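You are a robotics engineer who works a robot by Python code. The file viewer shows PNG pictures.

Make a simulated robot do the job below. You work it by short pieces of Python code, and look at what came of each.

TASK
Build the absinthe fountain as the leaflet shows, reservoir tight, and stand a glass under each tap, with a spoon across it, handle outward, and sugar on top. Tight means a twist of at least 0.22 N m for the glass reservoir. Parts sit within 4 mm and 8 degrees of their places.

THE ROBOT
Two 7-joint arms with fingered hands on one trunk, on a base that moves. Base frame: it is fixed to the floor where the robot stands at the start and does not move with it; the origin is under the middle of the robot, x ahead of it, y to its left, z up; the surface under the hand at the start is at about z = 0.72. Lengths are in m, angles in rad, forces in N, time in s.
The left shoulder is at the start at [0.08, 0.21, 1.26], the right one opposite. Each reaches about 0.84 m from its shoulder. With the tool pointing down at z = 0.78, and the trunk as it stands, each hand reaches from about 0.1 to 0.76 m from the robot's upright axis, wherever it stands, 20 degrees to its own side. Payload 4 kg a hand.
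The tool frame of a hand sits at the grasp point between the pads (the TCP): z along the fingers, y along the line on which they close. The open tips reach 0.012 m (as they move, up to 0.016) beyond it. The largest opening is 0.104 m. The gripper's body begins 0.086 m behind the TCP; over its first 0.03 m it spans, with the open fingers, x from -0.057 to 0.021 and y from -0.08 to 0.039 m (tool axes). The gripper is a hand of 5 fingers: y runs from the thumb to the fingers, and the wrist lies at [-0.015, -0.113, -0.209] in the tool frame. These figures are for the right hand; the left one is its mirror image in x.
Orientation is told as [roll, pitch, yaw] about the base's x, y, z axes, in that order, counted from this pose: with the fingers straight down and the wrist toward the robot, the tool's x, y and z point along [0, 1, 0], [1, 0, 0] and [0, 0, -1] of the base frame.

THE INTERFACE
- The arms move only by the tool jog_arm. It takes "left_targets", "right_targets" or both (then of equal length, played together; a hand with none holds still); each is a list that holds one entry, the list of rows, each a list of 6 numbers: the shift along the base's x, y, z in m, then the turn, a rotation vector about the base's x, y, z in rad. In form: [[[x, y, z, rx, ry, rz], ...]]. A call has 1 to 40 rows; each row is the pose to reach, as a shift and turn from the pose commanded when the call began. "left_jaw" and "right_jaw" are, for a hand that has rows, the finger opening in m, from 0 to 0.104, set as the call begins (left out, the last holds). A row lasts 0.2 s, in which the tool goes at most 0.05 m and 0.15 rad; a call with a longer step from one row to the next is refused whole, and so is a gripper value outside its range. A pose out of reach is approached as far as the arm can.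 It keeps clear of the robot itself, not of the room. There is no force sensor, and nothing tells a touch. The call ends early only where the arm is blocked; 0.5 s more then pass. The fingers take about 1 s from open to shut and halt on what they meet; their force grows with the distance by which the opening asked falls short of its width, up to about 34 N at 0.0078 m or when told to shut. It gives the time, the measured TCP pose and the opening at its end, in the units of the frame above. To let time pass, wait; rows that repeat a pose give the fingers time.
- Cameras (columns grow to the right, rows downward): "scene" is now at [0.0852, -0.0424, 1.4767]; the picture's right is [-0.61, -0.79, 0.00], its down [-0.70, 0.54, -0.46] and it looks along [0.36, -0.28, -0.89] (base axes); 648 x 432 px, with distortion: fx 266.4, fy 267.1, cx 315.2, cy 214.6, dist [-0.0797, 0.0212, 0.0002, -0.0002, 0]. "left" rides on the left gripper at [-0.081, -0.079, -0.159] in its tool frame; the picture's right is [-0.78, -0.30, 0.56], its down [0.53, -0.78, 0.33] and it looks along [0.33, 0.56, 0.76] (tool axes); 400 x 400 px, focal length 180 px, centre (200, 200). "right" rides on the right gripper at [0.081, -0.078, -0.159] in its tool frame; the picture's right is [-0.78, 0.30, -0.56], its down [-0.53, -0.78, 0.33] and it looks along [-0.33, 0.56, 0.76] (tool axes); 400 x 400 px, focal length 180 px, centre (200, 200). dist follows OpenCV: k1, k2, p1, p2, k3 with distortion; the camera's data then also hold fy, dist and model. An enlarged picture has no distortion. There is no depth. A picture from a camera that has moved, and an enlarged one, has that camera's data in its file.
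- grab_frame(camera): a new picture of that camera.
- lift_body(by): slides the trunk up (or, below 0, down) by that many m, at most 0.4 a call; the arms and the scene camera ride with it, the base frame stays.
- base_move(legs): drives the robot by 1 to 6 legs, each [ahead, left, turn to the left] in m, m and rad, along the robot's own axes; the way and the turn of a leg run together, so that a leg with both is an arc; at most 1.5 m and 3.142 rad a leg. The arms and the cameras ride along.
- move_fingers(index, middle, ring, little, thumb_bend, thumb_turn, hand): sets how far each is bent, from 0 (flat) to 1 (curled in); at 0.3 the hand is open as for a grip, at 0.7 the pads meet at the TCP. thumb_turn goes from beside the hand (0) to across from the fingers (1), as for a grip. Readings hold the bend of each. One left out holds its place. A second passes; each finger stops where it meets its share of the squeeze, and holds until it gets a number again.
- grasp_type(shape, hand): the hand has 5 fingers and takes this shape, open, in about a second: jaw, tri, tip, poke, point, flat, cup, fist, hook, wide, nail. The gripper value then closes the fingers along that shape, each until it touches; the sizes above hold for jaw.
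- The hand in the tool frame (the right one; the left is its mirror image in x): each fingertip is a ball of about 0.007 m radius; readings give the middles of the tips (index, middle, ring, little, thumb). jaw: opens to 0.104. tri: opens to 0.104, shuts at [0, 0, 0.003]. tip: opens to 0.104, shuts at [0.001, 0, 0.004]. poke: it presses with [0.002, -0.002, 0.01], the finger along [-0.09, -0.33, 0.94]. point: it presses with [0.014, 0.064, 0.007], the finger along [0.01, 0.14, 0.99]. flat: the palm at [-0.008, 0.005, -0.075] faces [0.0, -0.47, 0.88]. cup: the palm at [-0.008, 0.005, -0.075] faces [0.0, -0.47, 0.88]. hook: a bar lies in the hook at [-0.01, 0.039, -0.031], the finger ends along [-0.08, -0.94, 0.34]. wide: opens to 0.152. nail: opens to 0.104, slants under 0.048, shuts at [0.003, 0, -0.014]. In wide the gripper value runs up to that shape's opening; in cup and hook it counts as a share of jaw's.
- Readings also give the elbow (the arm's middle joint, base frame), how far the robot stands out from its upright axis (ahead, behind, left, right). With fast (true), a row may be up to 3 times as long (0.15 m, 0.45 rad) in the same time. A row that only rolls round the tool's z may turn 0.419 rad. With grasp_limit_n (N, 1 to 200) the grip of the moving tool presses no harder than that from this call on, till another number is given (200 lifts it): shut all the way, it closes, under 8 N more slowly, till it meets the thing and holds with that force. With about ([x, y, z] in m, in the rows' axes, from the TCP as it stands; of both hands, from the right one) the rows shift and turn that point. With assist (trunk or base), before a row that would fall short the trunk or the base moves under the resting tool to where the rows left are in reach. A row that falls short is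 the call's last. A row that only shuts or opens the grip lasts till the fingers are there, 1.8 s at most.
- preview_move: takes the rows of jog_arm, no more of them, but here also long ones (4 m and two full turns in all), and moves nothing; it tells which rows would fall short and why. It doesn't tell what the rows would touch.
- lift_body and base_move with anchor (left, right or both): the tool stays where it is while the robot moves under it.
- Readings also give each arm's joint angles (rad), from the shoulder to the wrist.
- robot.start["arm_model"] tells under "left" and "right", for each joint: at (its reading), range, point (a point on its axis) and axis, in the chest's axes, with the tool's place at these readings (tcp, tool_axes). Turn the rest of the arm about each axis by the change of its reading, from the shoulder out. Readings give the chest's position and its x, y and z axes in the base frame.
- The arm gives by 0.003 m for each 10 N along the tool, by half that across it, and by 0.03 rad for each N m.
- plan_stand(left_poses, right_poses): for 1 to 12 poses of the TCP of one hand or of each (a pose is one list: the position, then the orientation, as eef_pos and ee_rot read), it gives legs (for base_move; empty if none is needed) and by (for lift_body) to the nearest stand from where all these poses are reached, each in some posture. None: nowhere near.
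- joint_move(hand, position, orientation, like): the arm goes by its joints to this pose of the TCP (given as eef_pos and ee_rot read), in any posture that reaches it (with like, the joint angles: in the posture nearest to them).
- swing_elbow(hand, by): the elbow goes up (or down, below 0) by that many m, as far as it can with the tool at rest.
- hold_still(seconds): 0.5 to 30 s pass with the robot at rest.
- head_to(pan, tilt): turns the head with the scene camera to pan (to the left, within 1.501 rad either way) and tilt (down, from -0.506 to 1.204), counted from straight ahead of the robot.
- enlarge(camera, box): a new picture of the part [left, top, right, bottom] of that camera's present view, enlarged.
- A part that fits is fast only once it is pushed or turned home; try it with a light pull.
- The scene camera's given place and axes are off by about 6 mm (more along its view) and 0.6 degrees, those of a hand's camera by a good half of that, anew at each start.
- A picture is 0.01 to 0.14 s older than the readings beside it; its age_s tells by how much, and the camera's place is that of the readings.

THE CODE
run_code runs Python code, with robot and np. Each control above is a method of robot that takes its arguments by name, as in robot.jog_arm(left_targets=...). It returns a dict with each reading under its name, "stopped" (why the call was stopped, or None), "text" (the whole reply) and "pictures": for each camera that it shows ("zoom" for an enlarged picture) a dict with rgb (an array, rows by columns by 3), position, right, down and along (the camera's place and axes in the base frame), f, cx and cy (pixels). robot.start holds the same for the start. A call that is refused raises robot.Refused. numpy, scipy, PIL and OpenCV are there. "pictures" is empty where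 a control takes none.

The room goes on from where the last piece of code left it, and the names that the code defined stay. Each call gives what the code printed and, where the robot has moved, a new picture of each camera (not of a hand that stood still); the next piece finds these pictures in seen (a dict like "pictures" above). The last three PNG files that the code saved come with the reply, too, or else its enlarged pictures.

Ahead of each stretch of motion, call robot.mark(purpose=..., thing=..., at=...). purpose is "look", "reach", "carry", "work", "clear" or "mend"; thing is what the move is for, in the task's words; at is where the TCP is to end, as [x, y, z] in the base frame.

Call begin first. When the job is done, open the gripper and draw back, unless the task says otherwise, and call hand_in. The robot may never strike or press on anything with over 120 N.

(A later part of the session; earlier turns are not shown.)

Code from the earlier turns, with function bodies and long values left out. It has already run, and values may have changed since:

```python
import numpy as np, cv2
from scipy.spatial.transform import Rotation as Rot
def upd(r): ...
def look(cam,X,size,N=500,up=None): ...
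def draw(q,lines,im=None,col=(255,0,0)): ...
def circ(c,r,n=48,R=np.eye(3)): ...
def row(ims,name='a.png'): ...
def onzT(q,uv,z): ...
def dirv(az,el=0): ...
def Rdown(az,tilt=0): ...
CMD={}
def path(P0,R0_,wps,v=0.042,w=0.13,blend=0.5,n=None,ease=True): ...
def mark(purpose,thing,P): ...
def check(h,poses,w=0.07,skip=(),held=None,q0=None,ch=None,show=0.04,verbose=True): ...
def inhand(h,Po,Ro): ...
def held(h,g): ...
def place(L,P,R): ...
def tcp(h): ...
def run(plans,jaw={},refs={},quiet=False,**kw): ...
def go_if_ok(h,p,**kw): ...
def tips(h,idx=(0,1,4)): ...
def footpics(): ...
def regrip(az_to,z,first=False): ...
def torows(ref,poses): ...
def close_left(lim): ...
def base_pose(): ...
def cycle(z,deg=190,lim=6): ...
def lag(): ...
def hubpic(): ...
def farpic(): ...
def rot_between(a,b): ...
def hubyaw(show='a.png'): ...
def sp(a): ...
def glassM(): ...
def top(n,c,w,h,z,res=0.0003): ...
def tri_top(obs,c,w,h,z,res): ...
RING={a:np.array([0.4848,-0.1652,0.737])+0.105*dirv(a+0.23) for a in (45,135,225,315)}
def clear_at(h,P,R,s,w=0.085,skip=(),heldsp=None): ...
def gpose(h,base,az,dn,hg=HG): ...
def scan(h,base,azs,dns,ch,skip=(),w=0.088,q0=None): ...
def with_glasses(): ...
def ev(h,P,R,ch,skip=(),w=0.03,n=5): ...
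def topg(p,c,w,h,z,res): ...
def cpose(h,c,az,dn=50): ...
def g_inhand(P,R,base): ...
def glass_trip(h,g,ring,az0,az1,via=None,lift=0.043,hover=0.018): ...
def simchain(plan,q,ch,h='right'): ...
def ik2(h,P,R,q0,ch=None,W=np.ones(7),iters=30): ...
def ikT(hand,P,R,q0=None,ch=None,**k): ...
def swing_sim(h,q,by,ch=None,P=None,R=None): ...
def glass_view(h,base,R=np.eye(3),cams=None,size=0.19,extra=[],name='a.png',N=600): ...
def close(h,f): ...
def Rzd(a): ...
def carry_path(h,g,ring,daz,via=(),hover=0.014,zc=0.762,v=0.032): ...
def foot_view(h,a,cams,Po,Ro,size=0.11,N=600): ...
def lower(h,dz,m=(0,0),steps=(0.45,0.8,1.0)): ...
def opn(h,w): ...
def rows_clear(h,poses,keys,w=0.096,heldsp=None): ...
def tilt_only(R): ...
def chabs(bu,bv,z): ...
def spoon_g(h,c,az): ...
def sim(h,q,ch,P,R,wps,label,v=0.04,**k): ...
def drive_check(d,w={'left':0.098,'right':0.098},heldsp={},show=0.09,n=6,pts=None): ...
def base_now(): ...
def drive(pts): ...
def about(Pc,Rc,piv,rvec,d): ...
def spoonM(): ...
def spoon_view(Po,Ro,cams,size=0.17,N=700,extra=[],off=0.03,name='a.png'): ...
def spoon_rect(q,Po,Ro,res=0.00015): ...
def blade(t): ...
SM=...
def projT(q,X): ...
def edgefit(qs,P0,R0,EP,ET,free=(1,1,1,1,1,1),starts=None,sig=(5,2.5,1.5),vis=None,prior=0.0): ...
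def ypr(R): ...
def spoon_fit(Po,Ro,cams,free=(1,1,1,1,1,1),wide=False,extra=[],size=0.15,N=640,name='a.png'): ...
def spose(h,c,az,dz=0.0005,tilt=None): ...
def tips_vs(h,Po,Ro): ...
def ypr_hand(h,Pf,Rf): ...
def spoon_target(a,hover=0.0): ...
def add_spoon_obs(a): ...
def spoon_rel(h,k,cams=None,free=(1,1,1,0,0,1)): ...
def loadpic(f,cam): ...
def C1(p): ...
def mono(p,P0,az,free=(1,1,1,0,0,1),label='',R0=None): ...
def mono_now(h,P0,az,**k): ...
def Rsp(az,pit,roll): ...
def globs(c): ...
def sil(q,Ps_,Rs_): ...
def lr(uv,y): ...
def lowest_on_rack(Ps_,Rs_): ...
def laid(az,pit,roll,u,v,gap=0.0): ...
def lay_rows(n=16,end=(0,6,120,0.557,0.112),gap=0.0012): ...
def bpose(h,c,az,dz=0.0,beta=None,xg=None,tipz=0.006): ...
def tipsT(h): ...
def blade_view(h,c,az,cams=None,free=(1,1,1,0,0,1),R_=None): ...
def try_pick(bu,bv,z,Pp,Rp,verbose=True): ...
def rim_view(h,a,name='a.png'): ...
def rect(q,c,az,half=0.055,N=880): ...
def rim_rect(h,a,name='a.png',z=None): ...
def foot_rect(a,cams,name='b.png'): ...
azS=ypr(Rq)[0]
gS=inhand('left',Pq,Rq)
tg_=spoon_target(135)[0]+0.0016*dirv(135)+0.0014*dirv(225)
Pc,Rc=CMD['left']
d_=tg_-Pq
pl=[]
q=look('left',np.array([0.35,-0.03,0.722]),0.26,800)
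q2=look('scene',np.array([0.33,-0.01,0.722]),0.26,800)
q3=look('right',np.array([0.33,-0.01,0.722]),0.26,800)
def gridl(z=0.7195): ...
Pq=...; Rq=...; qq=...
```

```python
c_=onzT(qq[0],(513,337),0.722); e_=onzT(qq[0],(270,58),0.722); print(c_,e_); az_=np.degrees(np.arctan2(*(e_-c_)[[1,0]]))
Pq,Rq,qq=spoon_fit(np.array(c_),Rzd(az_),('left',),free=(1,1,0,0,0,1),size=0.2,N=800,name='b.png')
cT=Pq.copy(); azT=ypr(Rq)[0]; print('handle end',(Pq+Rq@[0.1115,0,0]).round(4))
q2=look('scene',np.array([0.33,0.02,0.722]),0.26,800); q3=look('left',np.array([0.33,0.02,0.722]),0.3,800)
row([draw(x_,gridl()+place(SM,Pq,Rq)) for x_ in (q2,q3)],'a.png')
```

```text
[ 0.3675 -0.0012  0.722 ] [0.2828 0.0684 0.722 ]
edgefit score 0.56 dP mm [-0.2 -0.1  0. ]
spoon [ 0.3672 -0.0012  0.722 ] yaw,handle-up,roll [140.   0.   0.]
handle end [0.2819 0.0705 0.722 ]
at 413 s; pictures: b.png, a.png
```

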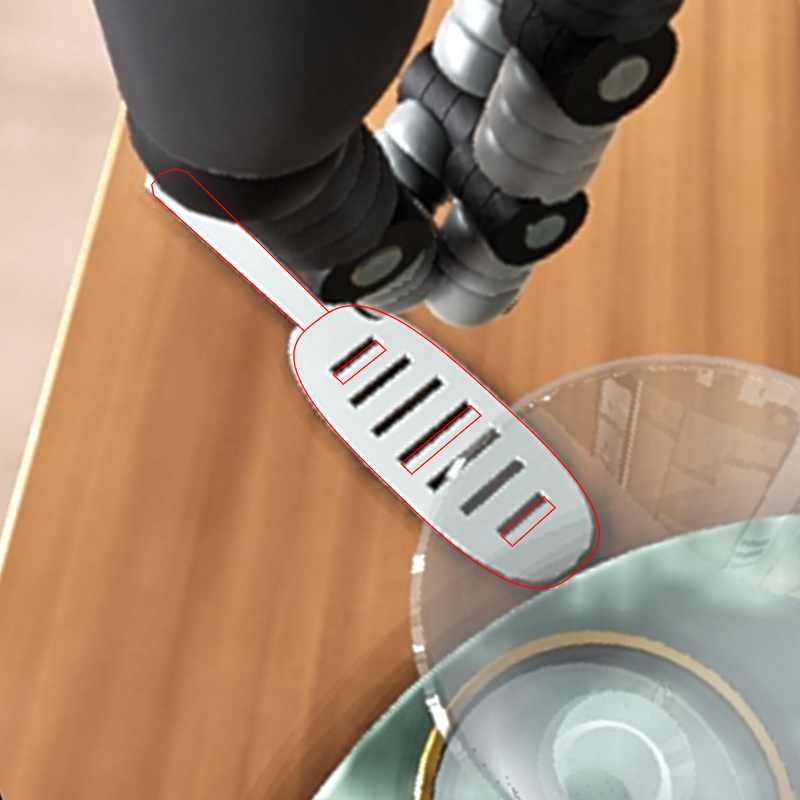

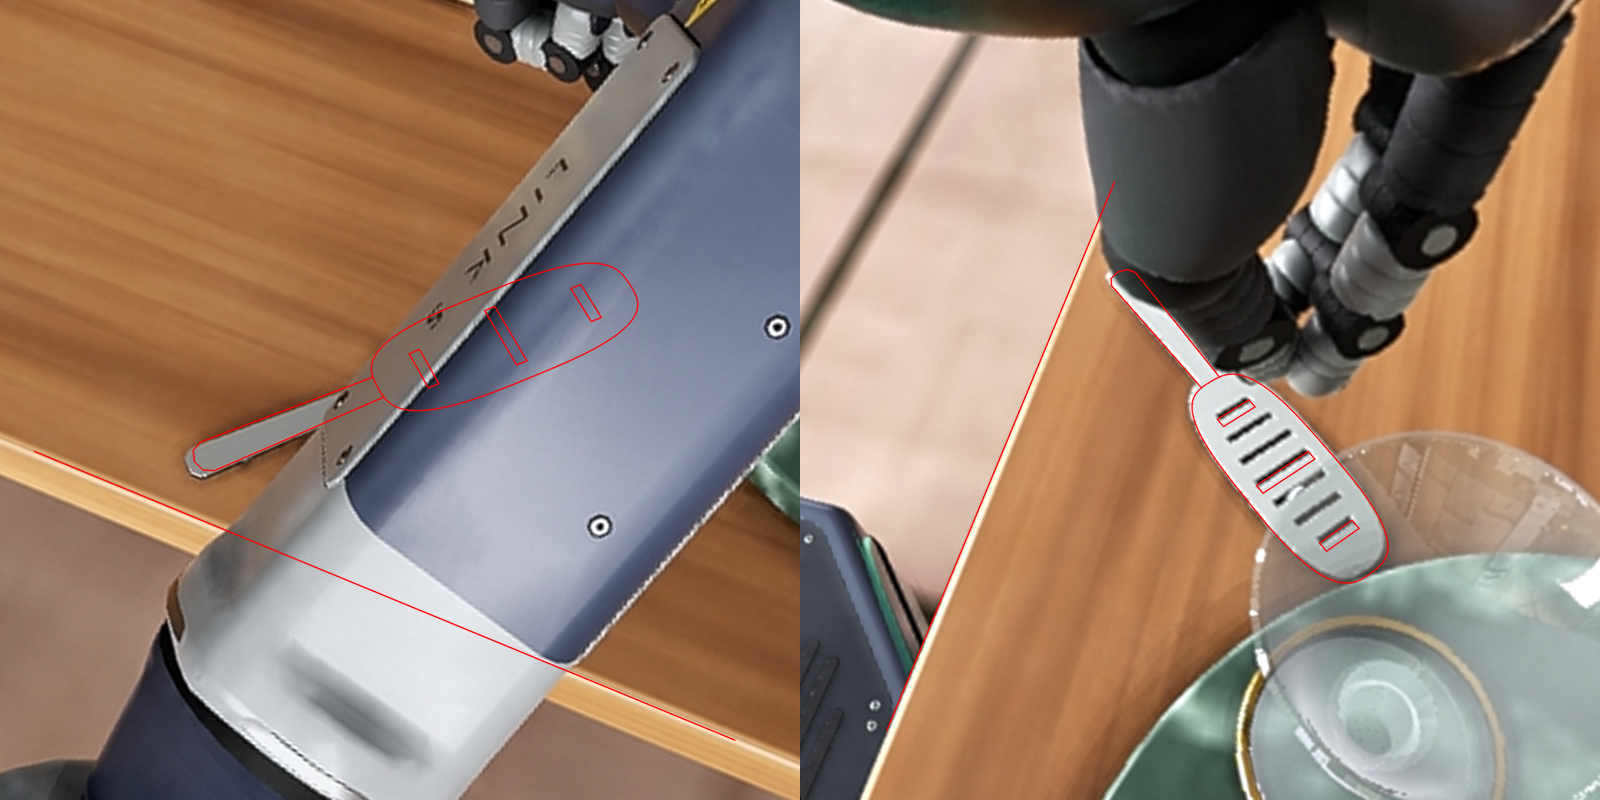

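```python
mark('mend','glass',np.r_[RING[135][:2],0.75]+0.026*dirv(160))
r=upd(robot.grasp_type(shape='poke',hand='left')); print(np.array(r['left_fingertips']),r['left_bend'])
foot_rect(135,('left','right'))
row([draw(look('left',tcp('left')[0]+[0,0,0.02],0.2,700),tips('left',(0,1,2,3,4))),draw(look('right',np.r_[RING[135][:2],0.77],0.14,700),[circ(np.r_[RING[135][:2]+[-0.003,0],z_],r_) for z_,r_ in ((0.7352,0.032),(0.739,0.032),(0.755,0.006),(0.772,0.011),(0.802,0.025))])],'a.png')
```

```text
[[-0.0028  0.0036  0.0037]
 [ 0.0091 -0.0029 -0.0444]
 [ 0.0259 -0.0071 -0.0511]
 [ 0.0389 -0.0089 -0.0578]
 [-0.0123  0.     -0.036 ]] [0.68, 0.92, 0.93, 0.93, 1.0, 0.92]
at 414 s; pictures: scene, b.png, a.png
```

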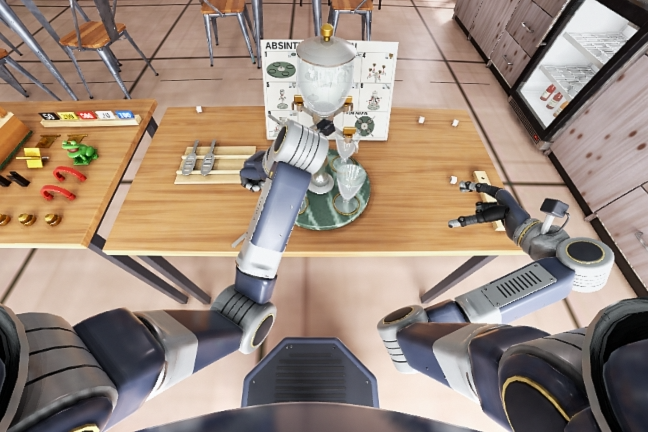

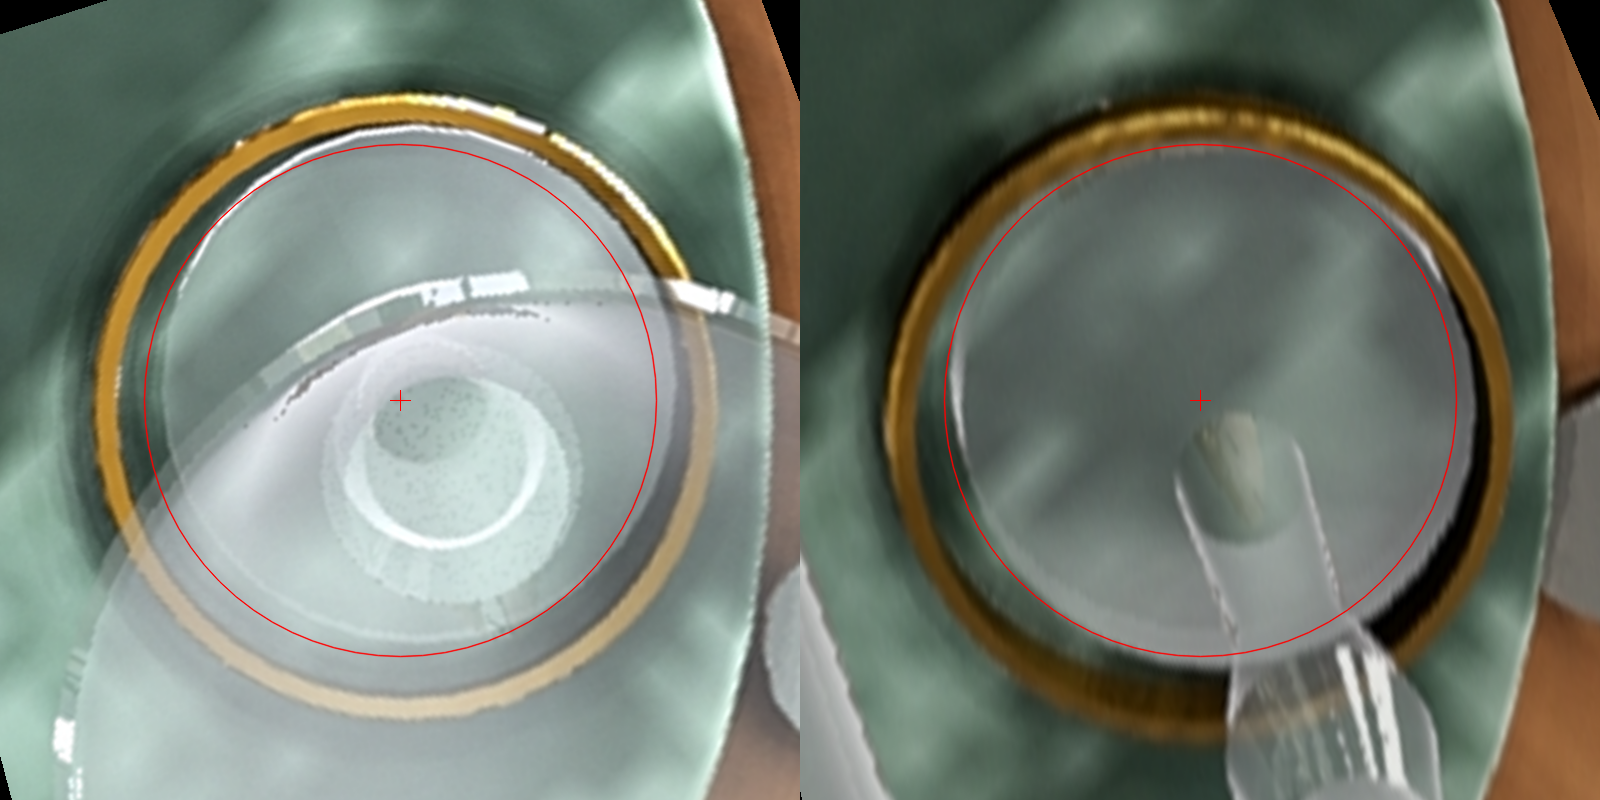

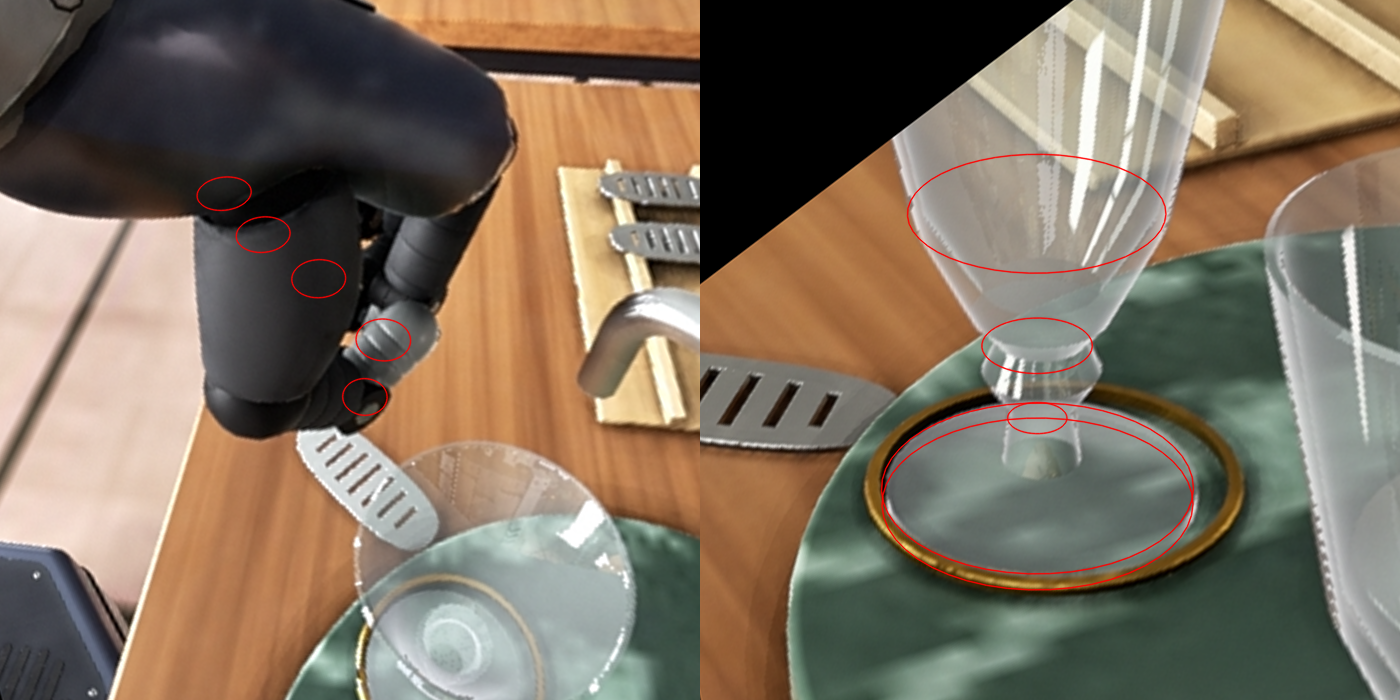

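```python
PK=np.array([[-0.0028,0.0036,0.0037,0.007],[-0.003,0.012,-0.009,0.009],[-0.005,0.023,-0.033,0.0105],[-0.008,0.027,-0.055,0.012],[-0.008,0.027,-0.075,0.014],
 [-0.0123,0,-0.036,0.009],[-0.009,-0.016,-0.03,0.01],[-0.003,-0.04,-0.04,0.013],[0,-0.035,-0.072,0.021],
 [0.009,0.018,-0.028,0.011],[0.026,0.018,-0.033,0.011],[0.040,0.016,-0.04,0.011],[0.009,0,-0.035,0.01],[0.026,-0.003,-0.042,0.01],[0.04,-0.005,-0.048,0.01],
 [0,0.014,-0.09,0.024],[0,-0.02,-0.115,0.024],[0,-0.05,-0.135,0.024],[0.035,0.014,-0.09,0.024],[-0.085,-0.085,-0.168,0.032]])
gc=RING[135][:2]+0.0035*dirv(192)[:2]
prof_z=np.array([0.739,0.743,0.758,0.765,0.774,0.802,0.862]); prof_r=np.array([0.007,0.007,0.008,0.012,0.012,0.026,0.037])
zz=np.linspace(0.742,0.862,60); pr=np.interp(zz,prof_z,prof_r)
def glass_clr(Ph,Rh,sp=PK,c=gc):
    A_=Ph+sp[:,:3]@Rh.T; rr=np.hypot(A_[:,0]-c[0],A_[:,1]-c[1])
    d=np.hypot(rr[:,None]-pr[None],A_[:,2:3]-zz[None]).min(1)-sp[:,3]; return d.min(),int(d.argmin())
def pokepose(X,azh,azt,tilt):
    R_=Rot.from_rotvec(np.radians(tilt)*dirv(azt+90)).as_matrix()@Rdown(azh)
    return np.array(X)+[0,0,0.007]-R_@PK[0,:3],R_
Xf_=np.r_[gc+0.0245*dirv(180)[:2],0.7392]
Pn_,Rn_=tcp('left')
for azh,azt,tl in ((45,165,28),(45,175,30),(30,170,30),(15,180,35)):
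    Pp_,Rp_=pokepose(Xf_,azh,azt,tl)
    pl=path(Pn_,Rn_,[(Pp_+0.045*dirv(azt)+[0,0,0.055],Rp_),(Pp_+0.003*dirv(azt)+[0,0,0.005],Rp_)],v=0.025)
    A_=Pp_+PK[:,:3]@Rp_.T
    print(azh,azt,tl,'glass clr',[np.round(glass_clr(*p_)[0]*1e3) for p_ in pl],glass_clr(Pp_,Rp_),'low others %.4f'%(A_[2:,2]-PK[2:,3]).min())
    check('left',pl,w=0.0,skip=('G135','marble'),show=0.03)
```

```text
45 165 28 glass clr [np.float64(18.0), np.float64(16.0), np.float64(19.0), np.float64(22.0), np.float64(26.0), np.float64(22.0), np.float64(11.0), np.float64(4.0), np.float64(2.0)] (np.float64(-0.00022850740918952187), 3) low others 0.7593
left 9 rows; ik err 0.000 max dq 0.16 marg 0.12 | end q=[-0.78  0.16  0.09  1.52 -0.9  -1.27  1.72] ep=0.000 er=0.00 marg=0.74 elbow=[-0.03  0.05  0.85] wrist=[ 0.2  -0.14  0.9 ]
   near: ['table/hand 12mm r8 s8']
45 175 30 glass clr [np.float64(17.0), np.float64(15.0), np.float64(17.0), np.float64(19.0), np.float64(25.0), np.float64(23.0), np.float64(12.0), np.float64(4.0), np.float64(2.0)] (np.float64(0.0002712730836706371), 3) low others 0.7571
left 9 rows; ik err 0.000 max dq 0.17 marg 0.12 | end q=[-0.79  0.18  0.05  1.47 -1.01 -1.31  1.79] ep=0.000 er=0.00 marg=0.70 elbow=[-0.03  0.05  0.85] wrist=[ 0.19 -0.15  0.89]
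   near: ['table/hand 13mm r8 s8']
30 170 30 glass clr [np.float64(18.0), np.float64(16.0), np.float64(15.0), np.float64(16.0), np.float64(20.0), np.float64(23.0), np.float64(19.0), np.float64(8.0), np.float64(1.0), np.float64(-1.0)] (np.float64(-0.0034679095380028314), 3) low others 0.7544
left 10 rows; ik err 0.000 max dq 0.15 marg 0.12 | end q=[-0.75  0.06  0.06  1.56 -0.99 -1.08  1.58] ep=0.000 er=0.00 marg=0.93 elbow=[-0.05  0.07  0.85] wrist=[ 0.18 -0.12  0.89]
   near: ['table/hand 15mm r9 s8']
15 180 35 glass clr [np.float64(17.0), np.float64(16.0), np.float64(12.0), np.float64(13.0), np.float64(12.0), np.float64(14.0), np.float64(21.0), np.float64(24.0), np.float64(20.0), np.float64(9.0), np.float64(1.0), np.float64(-0.0)] (np.float64(-0.0006863599019814159), 3) low others 0.7449
left 12 rows; ik err 0.000 max dq 0.14 marg 0.12 | end q=[-0.73 -0.01  0.03  1.55 -1.18 -0.89  1.51] ep=0.000 er=0.00 marg=1.02 elbow=[-0.07  0.09  0.85] wrist=[ 0.16 -0.11  0.86]
   near: ['table/hand 16mm r11 s16']
at 414 s; pictures: none, as the robot has not moved
```

```python
for azp,azh,azt,tl in ((170,60,150,42),(175,60,160,42),(175,50,155,45),(180,65,165,45)):
    Xf_=np.r_[gc+0.0245*dirv(azp)[:2],0.7392]
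    Pp_,Rp_=pokepose(Xf_,azh,azt,tl)
    pl=path(Pn_,Rn_,[(Pp_+0.045*dirv(azt)+[0,0,0.05],Rp_),(Pp_+0.003*dirv(azt)+[0,0,0.005],Rp_)],v=0.025)
    A_=Pp_+PK[:,:3]@Rp_.T
    print(azp,azh,azt,tl,'glass clr',[int(glass_clr(*p_)[0]*1e3) for p_ in pl],np.round(glass_clr(Pp_,Rp_),4),'low others %.4f'%(A_[2:,2]-PK[2:,3]).min())
    check('left',pl,w=0.0,skip=('G135','marble'),show=0.03)
```

```text
170 60 150 42 glass clr [17, 18, 20, 23, 27, 30, 31, 28, 22, 14, 12] [0.0103 0.    ] low others 0.7390
left 11 rows; ik err 0.000 max dq 0.18 marg 0.11 | end q=[-0.81  0.08  0.16  1.59 -0.82 -1.16  2.08] ep=0.000 er=0.00 marg=0.85 elbow=[-0.05  0.07  0.85] wrist=[ 0.19 -0.11  0.9 ]
   near: ['table/hand 3mm r10 s8', 'res/hand 28mm r0 s28']
175 60 160 42 glass clr [17, 18, 19, 22, 26, 30, 31, 28, 22, 14, 12] [0.0103 0.    ] low others 0.7409
left 11 rows; ik err 0.000 max dq 0.20 marg 0.11 | end q=[-0.83  0.11  0.11  1.51 -0.97 -1.24  2.18] ep=0.000 er=0.00 marg=0.77 elbow=[-0.04  0.06  0.85] wrist=[ 0.18 -0.14  0.88]
   near: ['table/hand 4mm r10 s8', 'res/hand 28mm r0 s28']
175 50 155 45 glass clr [17, 18, 19, 22, 26, 29, 31, 28, 22, 14, 12] [0.0103 0.    ] low others 0.7391
left 11 rows; ik err 0.000 max dq 0.19 marg 0.12 | end q=[-0.8   0.01  0.11  1.56 -1.02 -1.04  2.15] ep=0.000 er=0.00 marg=0.86 elbow=[-0.06  0.08  0.85] wrist=[ 0.17 -0.11  0.87]
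   near: ['table/hand 3mm r10 s8', 'res/hand 29mm r0 s28']
180 65 165 45 glass clr [17, 17, 18, 21, 24, 28, 32, 29, 23, 14, 12] [0.0103 0.    ] low others 0.7378
left 11 rows; ik err 0.000 max dq 0.21 marg 0.11 | end q=[-0.86  0.14  0.09  1.45 -1.04 -1.3   2.32] ep=0.000 er=0.00 marg=0.68 elbow=[-0.04  0.05  0.85] wrist=[ 0.18 -0.15  0.88]
   near: ['table/hand 3mm r10 s8', 'res/hand 28mm r0 s28']
at 414 s; pictures: none, as the robot has not moved
```

```python
Xf_=np.r_[gc+0.0245*dirv(175)[:2],0.7392]
Pp_,Rp_=pokepose(Xf_,58,156,41)
pl=path(Pn_,Rn_,[(Pp_+0.045*dirv(156)+[0,0,0.05],Rp_),(Pp_+0.001*dirv(156)+[0,0,0.005],Rp_)],v=0.025)
print([int(glass_clr(*p_)[0]*1e3) for p_ in pl], np.round(np.sort(np.hypot(*(Pp_+PK[:,:3]@Rp_.T-np.r_[gc,0])[:,:2].T)),3)[:3])
mark('mend','glass',Pp_)
r=go_if_ok('left',pl)
tp=tipsT('left')[0]; print(tp)
Xv=np.r_[gc,0.75]+0.015*dirv(175)
row([draw(look(cm,Xv,0.1,600),tips('left',(0,))+[circ(np.r_[gc,0.7385],0.032),circ(Xf_,0.002)]) for cm in ('right','left','scene')],'a.png')
```

```text
[17, 18, 19, 22, 26, 30, 31, 27, 20, 12, 10] [0.024 0.03  0.044]
t 416.9 left [ 0.3768 -0.0912  0.7524] w 0.0 err mm [ 1.  -0.8  0.5] deg [-0.4 -0.   0.1] q [-0.8   0.09  0.11  1.55 -0.92 -1.2   2.11]
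[ 0.3809 -0.0939  0.7523]
at 417 s; pictures: scene, left, a.png
```

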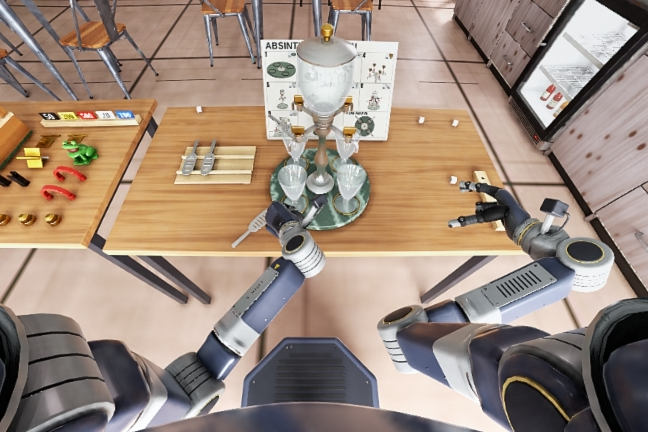

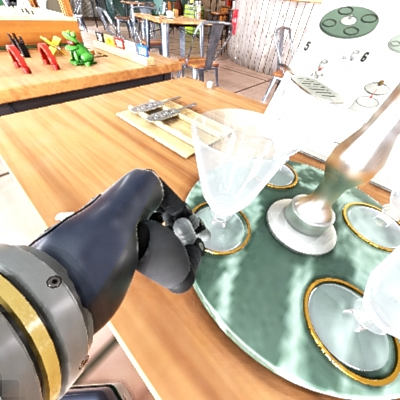

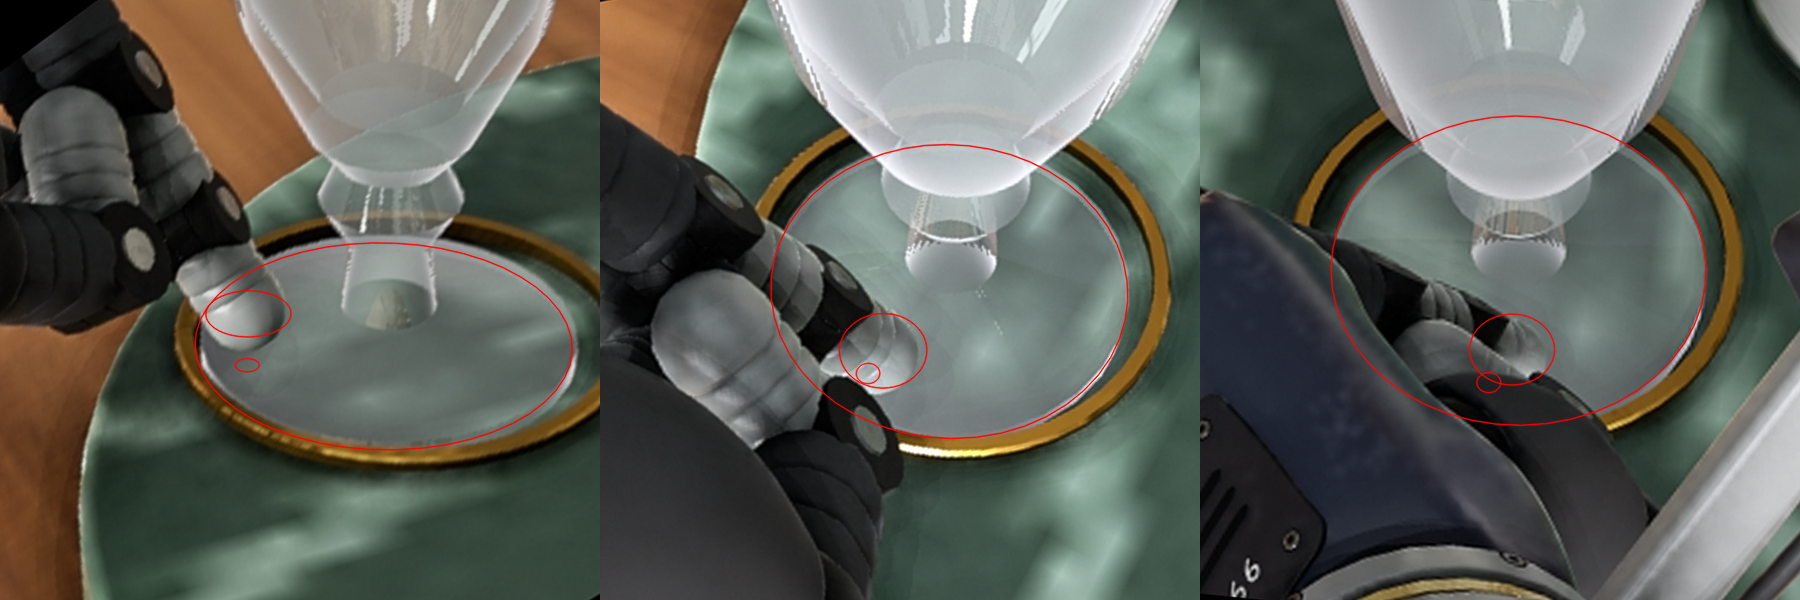

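```python
Pc,Rc=CMD['left']; dn_=np.array([0.001,0.0005,-0.0082]); sl=0.0034*dirv(12)
pl=[(Pc+dn_*s,Rc) for s in (0.45,0.8,1.0)]+[(Pc+dn_+sl*s,Rc) for s in (0.15,0.55,1.0)]
r=run({'left':pl},refs={'left':CMD['left']}); print(tipsT('left')[0],r['left_fingertips'][0])
foot_rect(135,('left','right','scene'))
row([draw(look(cm,Xv,0.1,600),tips('left',(0,))) for cm in ('right','left')],'a.png')
```

```text
t 418.5 left [ 0.3801 -0.0889  0.7493] w 0.0 err mm [0.1 0.3 5.6] deg [-0.4 -0.4  0. ] q [-0.8   0.1   0.12  1.53 -0.92 -1.17  2.12]
[ 0.3816 -0.0932  0.7495] [-0.0029, -0.003, 0.0019]
at 418 s; pictures: scene, left, a.png
```

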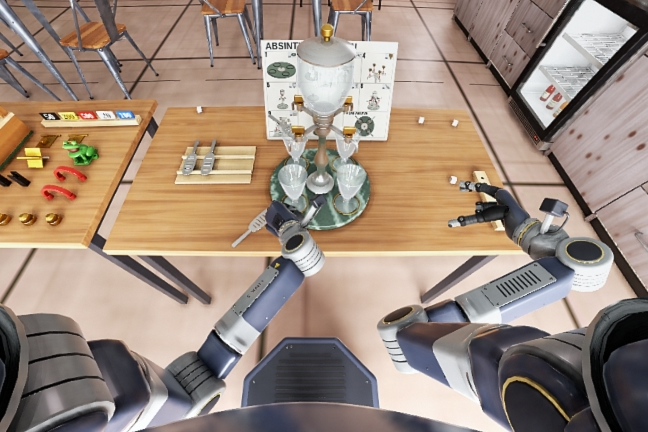

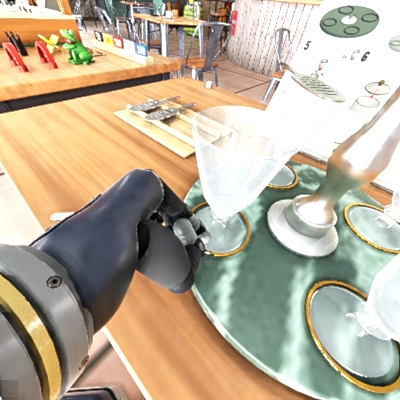

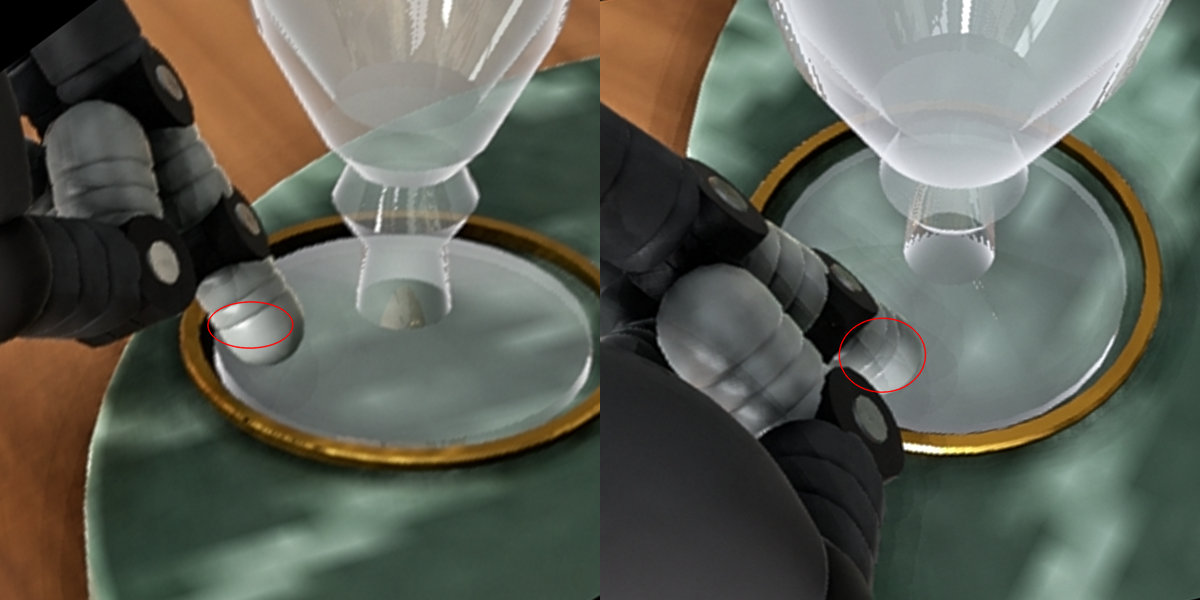

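```python
Pc,Rc=CMD['left']
r=run({'left':[(Pc+[0,0,0.005],Rc),(Pc+[0,0,0.011],Rc),(Pc+0.004*dirv(156)+[0,0,0.016],Rc),(Pc+0.01*dirv(156)+[0,0,0.021],Rc)]},refs={'left':CMD['left']})
foot_rect(135,('left','right'))
row([draw(look(cm,np.array([0.37,-0.03,0.735]),0.2,700),place(SM,cT,Rzd(azT))) for cm in ('scene','right')],'a.png')
```

```text
t 419.8 left [ 0.3706 -0.085   0.7652] w 0.0 err mm [-0.3  0.   0.6] deg [-0.3 -0.  -0. ] q [-0.8   0.07  0.11  1.61 -0.9  -1.22  2.07]
at 420 s; pictures: scene, left, b.png, a.png
```

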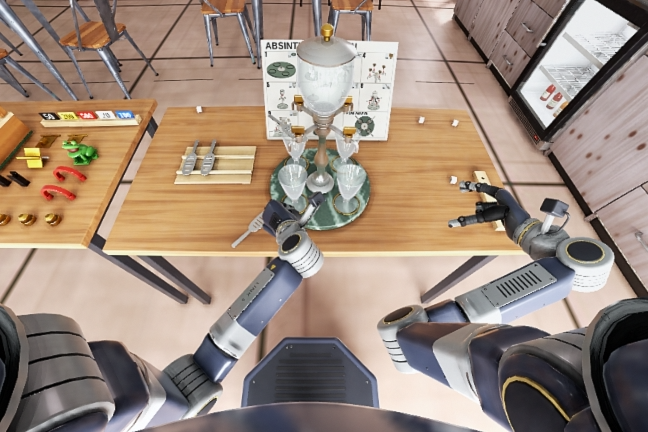

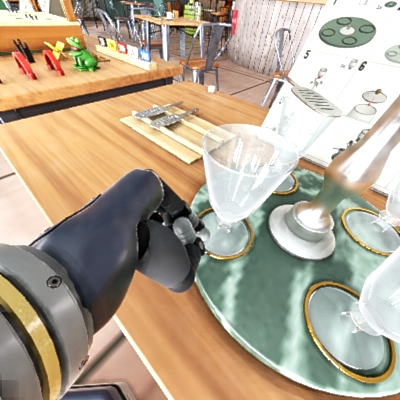

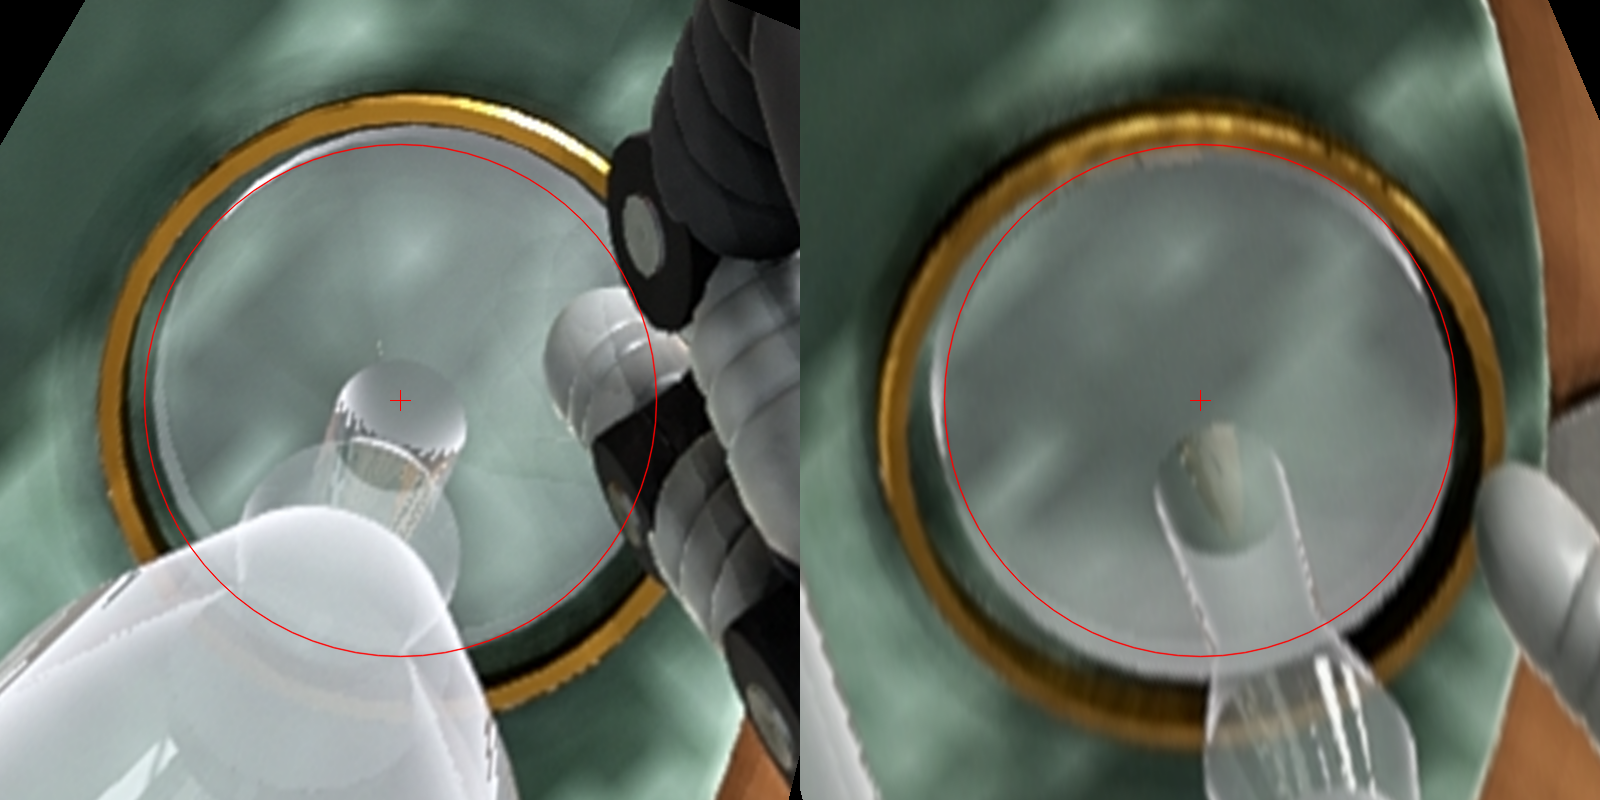

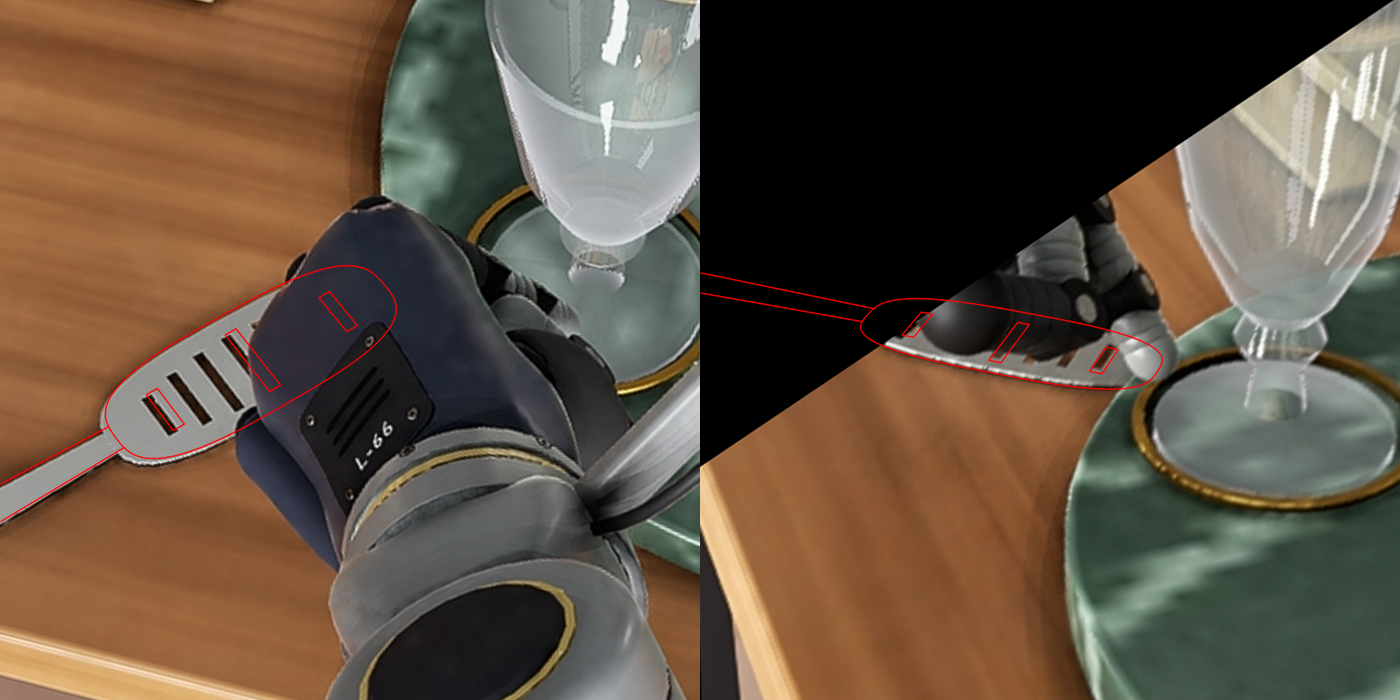

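```python
Pq,Rq,qq=spoon_fit(cT+[-0.002,0.001,0],Rzd(azT),('scene',),free=(1,1,0,0,0,1),size=0.2,N=800,name='b.png')
cT=Pq.copy(); azT=ypr(Rq)[0]
Xp_=cT+0.015*dirv(azT)
Pp_,Rp_=pokepose(Xp_,35,145,14)
Pn_,Rn_=tcp('left')
pl=path(Pn_,Rn_,[(Pn_+0.02*dirv(140)+[0,0,0.004],None),(Pp_+[0,0,0.026],Rp_),(Pp_+[0,0,0.004],Rp_)],v=0.022)
print([int(glass_clr(*p_)[0]*1e3) for p_ in pl],[round(float(((p_[0]+PK[:,:3]@p_[1].T)[:,2]-PK[:,3]).min()),3) for p_ in pl]); print([p_[0].round(3).tolist() for p_ in pl])
check('left',pl,w=0.0,skip=('G135','table'),show=0.03)
```

```text
edgefit score 0.50 dP mm [-0.4 -0.2  0. ]
spoon [ 0.3648 -0.0004  0.722 ] yaw,handle-up,roll [140.2   0.    0. ]
[16, 27, 39, 47, 56, 67, 69, 62, 59] [0.759, 0.76, 0.759, 0.756, 0.753, 0.75, 0.742, 0.731, 0.726]
[[0.367, -0.082, 0.766], [0.359, -0.071, 0.767], [0.354, -0.056, 0.767], [0.352, -0.039, 0.765], [0.351, -0.022, 0.762], [0.349, -0.006, 0.76], [0.348, 0.006, 0.752], [0.348, 0.01, 0.741], [0.348, 0.01, 0.736]]
left 9 rows; ik err 0.000 max dq 0.22 marg 0.75 | end q=[-0.62 -0.    0.29  1.76 -0.49 -1.17  1.07] ep=0.000 er=0.00 marg=0.81 elbow=[-0.07  0.08  0.85] wrist=[ 0.21 -0.01  0.93]
   near: ['marble/hand 3mm r0 s8']
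at 420 s; pictures: b.png
```

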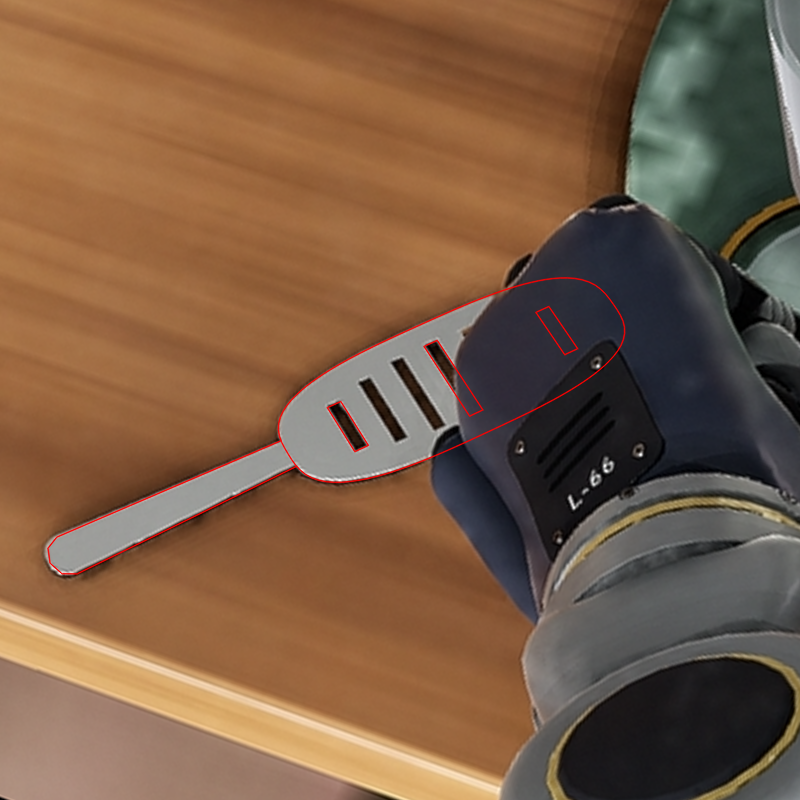

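```python
mark('mend','spoon',Pp_)
r=go_if_ok('left',pl); print(tipsT('left')[0],r['left_fingertips'][0])
row([draw(look(cm,Xp_+[0,0,0.005],0.12,650),tips('left',(0,))+place(SM,cT,Rzd(azT))) for cm in ('scene','right','left')],'a.png')
```

```text
t 422.6 left [0.349  0.0096 0.7369] w 0.0 err mm [ 0.8 -0.3  1.3] deg [ 0.2 -0.3  0.1] q [-0.61 -0.    0.28  1.77 -0.5  -1.18  1.08]
[0.351  0.008  0.7342] [-0.0018, 0.0005, 0.0033]
at 423 s; pictures: scene, left, a.png
```

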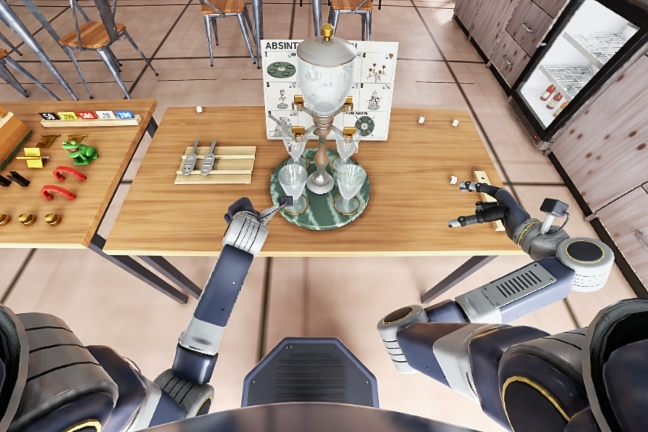

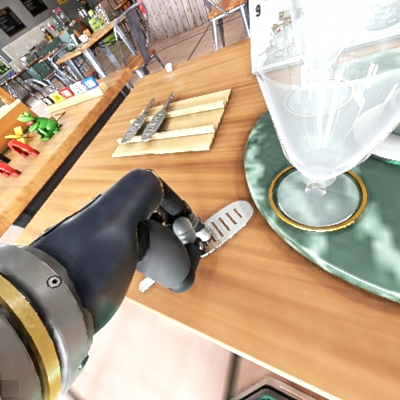

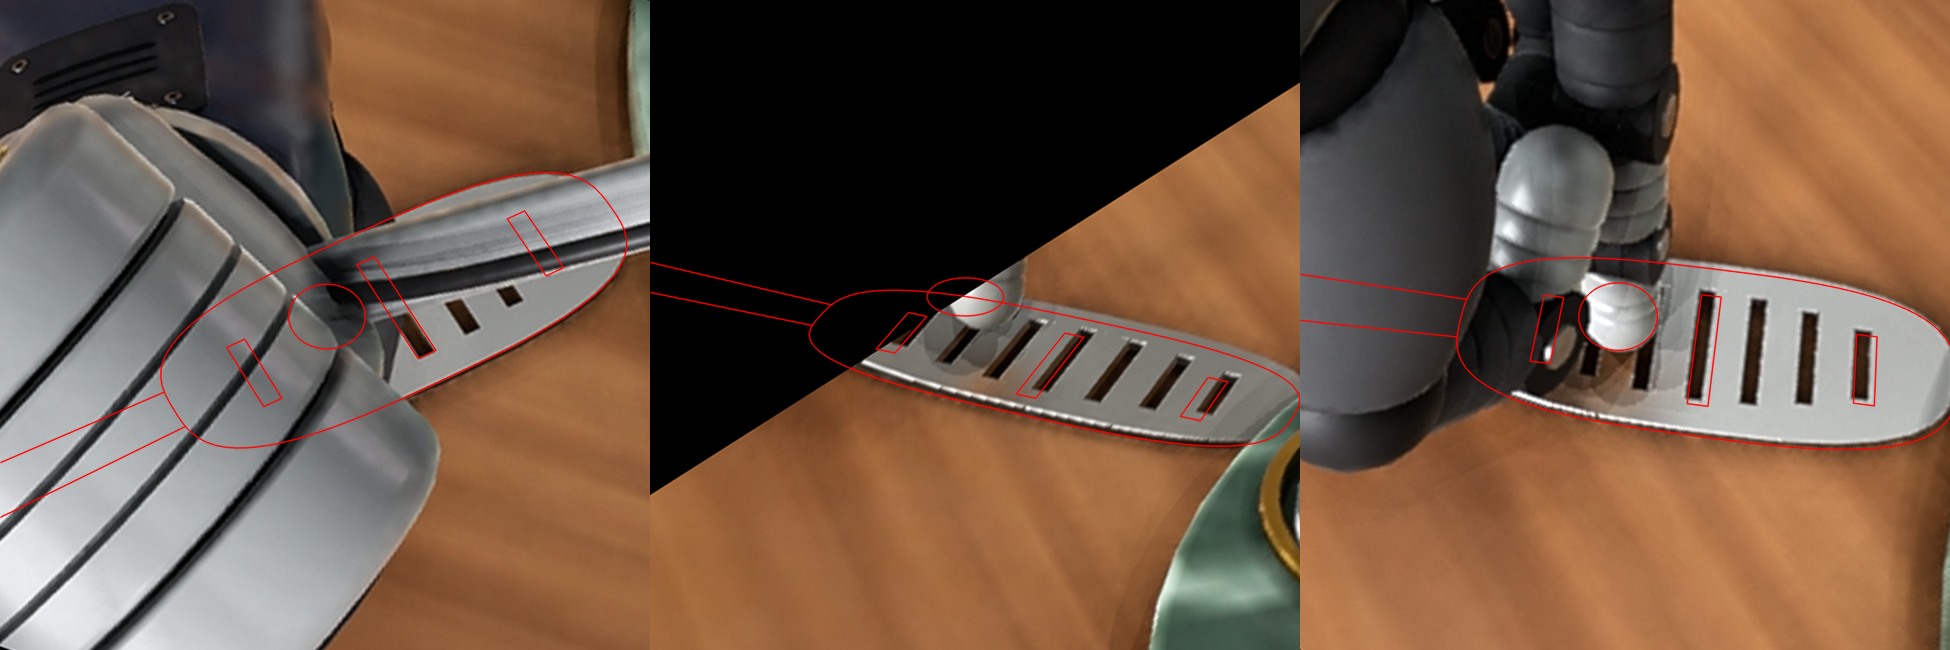

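```python
Pc,Rc=CMD['left']; dn_=np.array([0.001,0,-0.0056])
pl=[(Pc+dn_*s,Rc) for s in (0.5,0.85,1.0)]+[(Pc+dn_+np.array([-0.028*s,0,0]),Rc) for s in (0.06,0.3,0.62,0.9,1.0)]
mark('mend','spoon',Pc+dn_+[-0.065,0,0])
r=run({'left':pl},refs={'left':CMD['left']}); print(tipsT('left')[0],r['left_fingertips'][0])
Pq,Rq,qq=spoon_fit(cT+[-0.026,0,0],Rzd(azT),('left',),free=(1,1,0,0,0,1),wide=True,size=0.2,N=800,name='b.png')
```

```text
t 424.7 left [0.3214 0.0087 0.7294] w 0.0 err mm [ 0.3 -1.1 -0.6] deg [ 0.1 -0.3  0. ] q [-0.63 -0.1   0.24  1.83 -0.51 -1.17  1.16]
[0.3229 0.0052 0.7265] [-0.003, -0.0011, 0.0036]
edgefit score 0.44 dP mm [ 9.4 12.9  0. ]
spoon [0.3483 0.0125 0.722 ] yaw,handle-up,roll [140.8   0.    0. ]
at 425 s; pictures: scene, left, b.png
```

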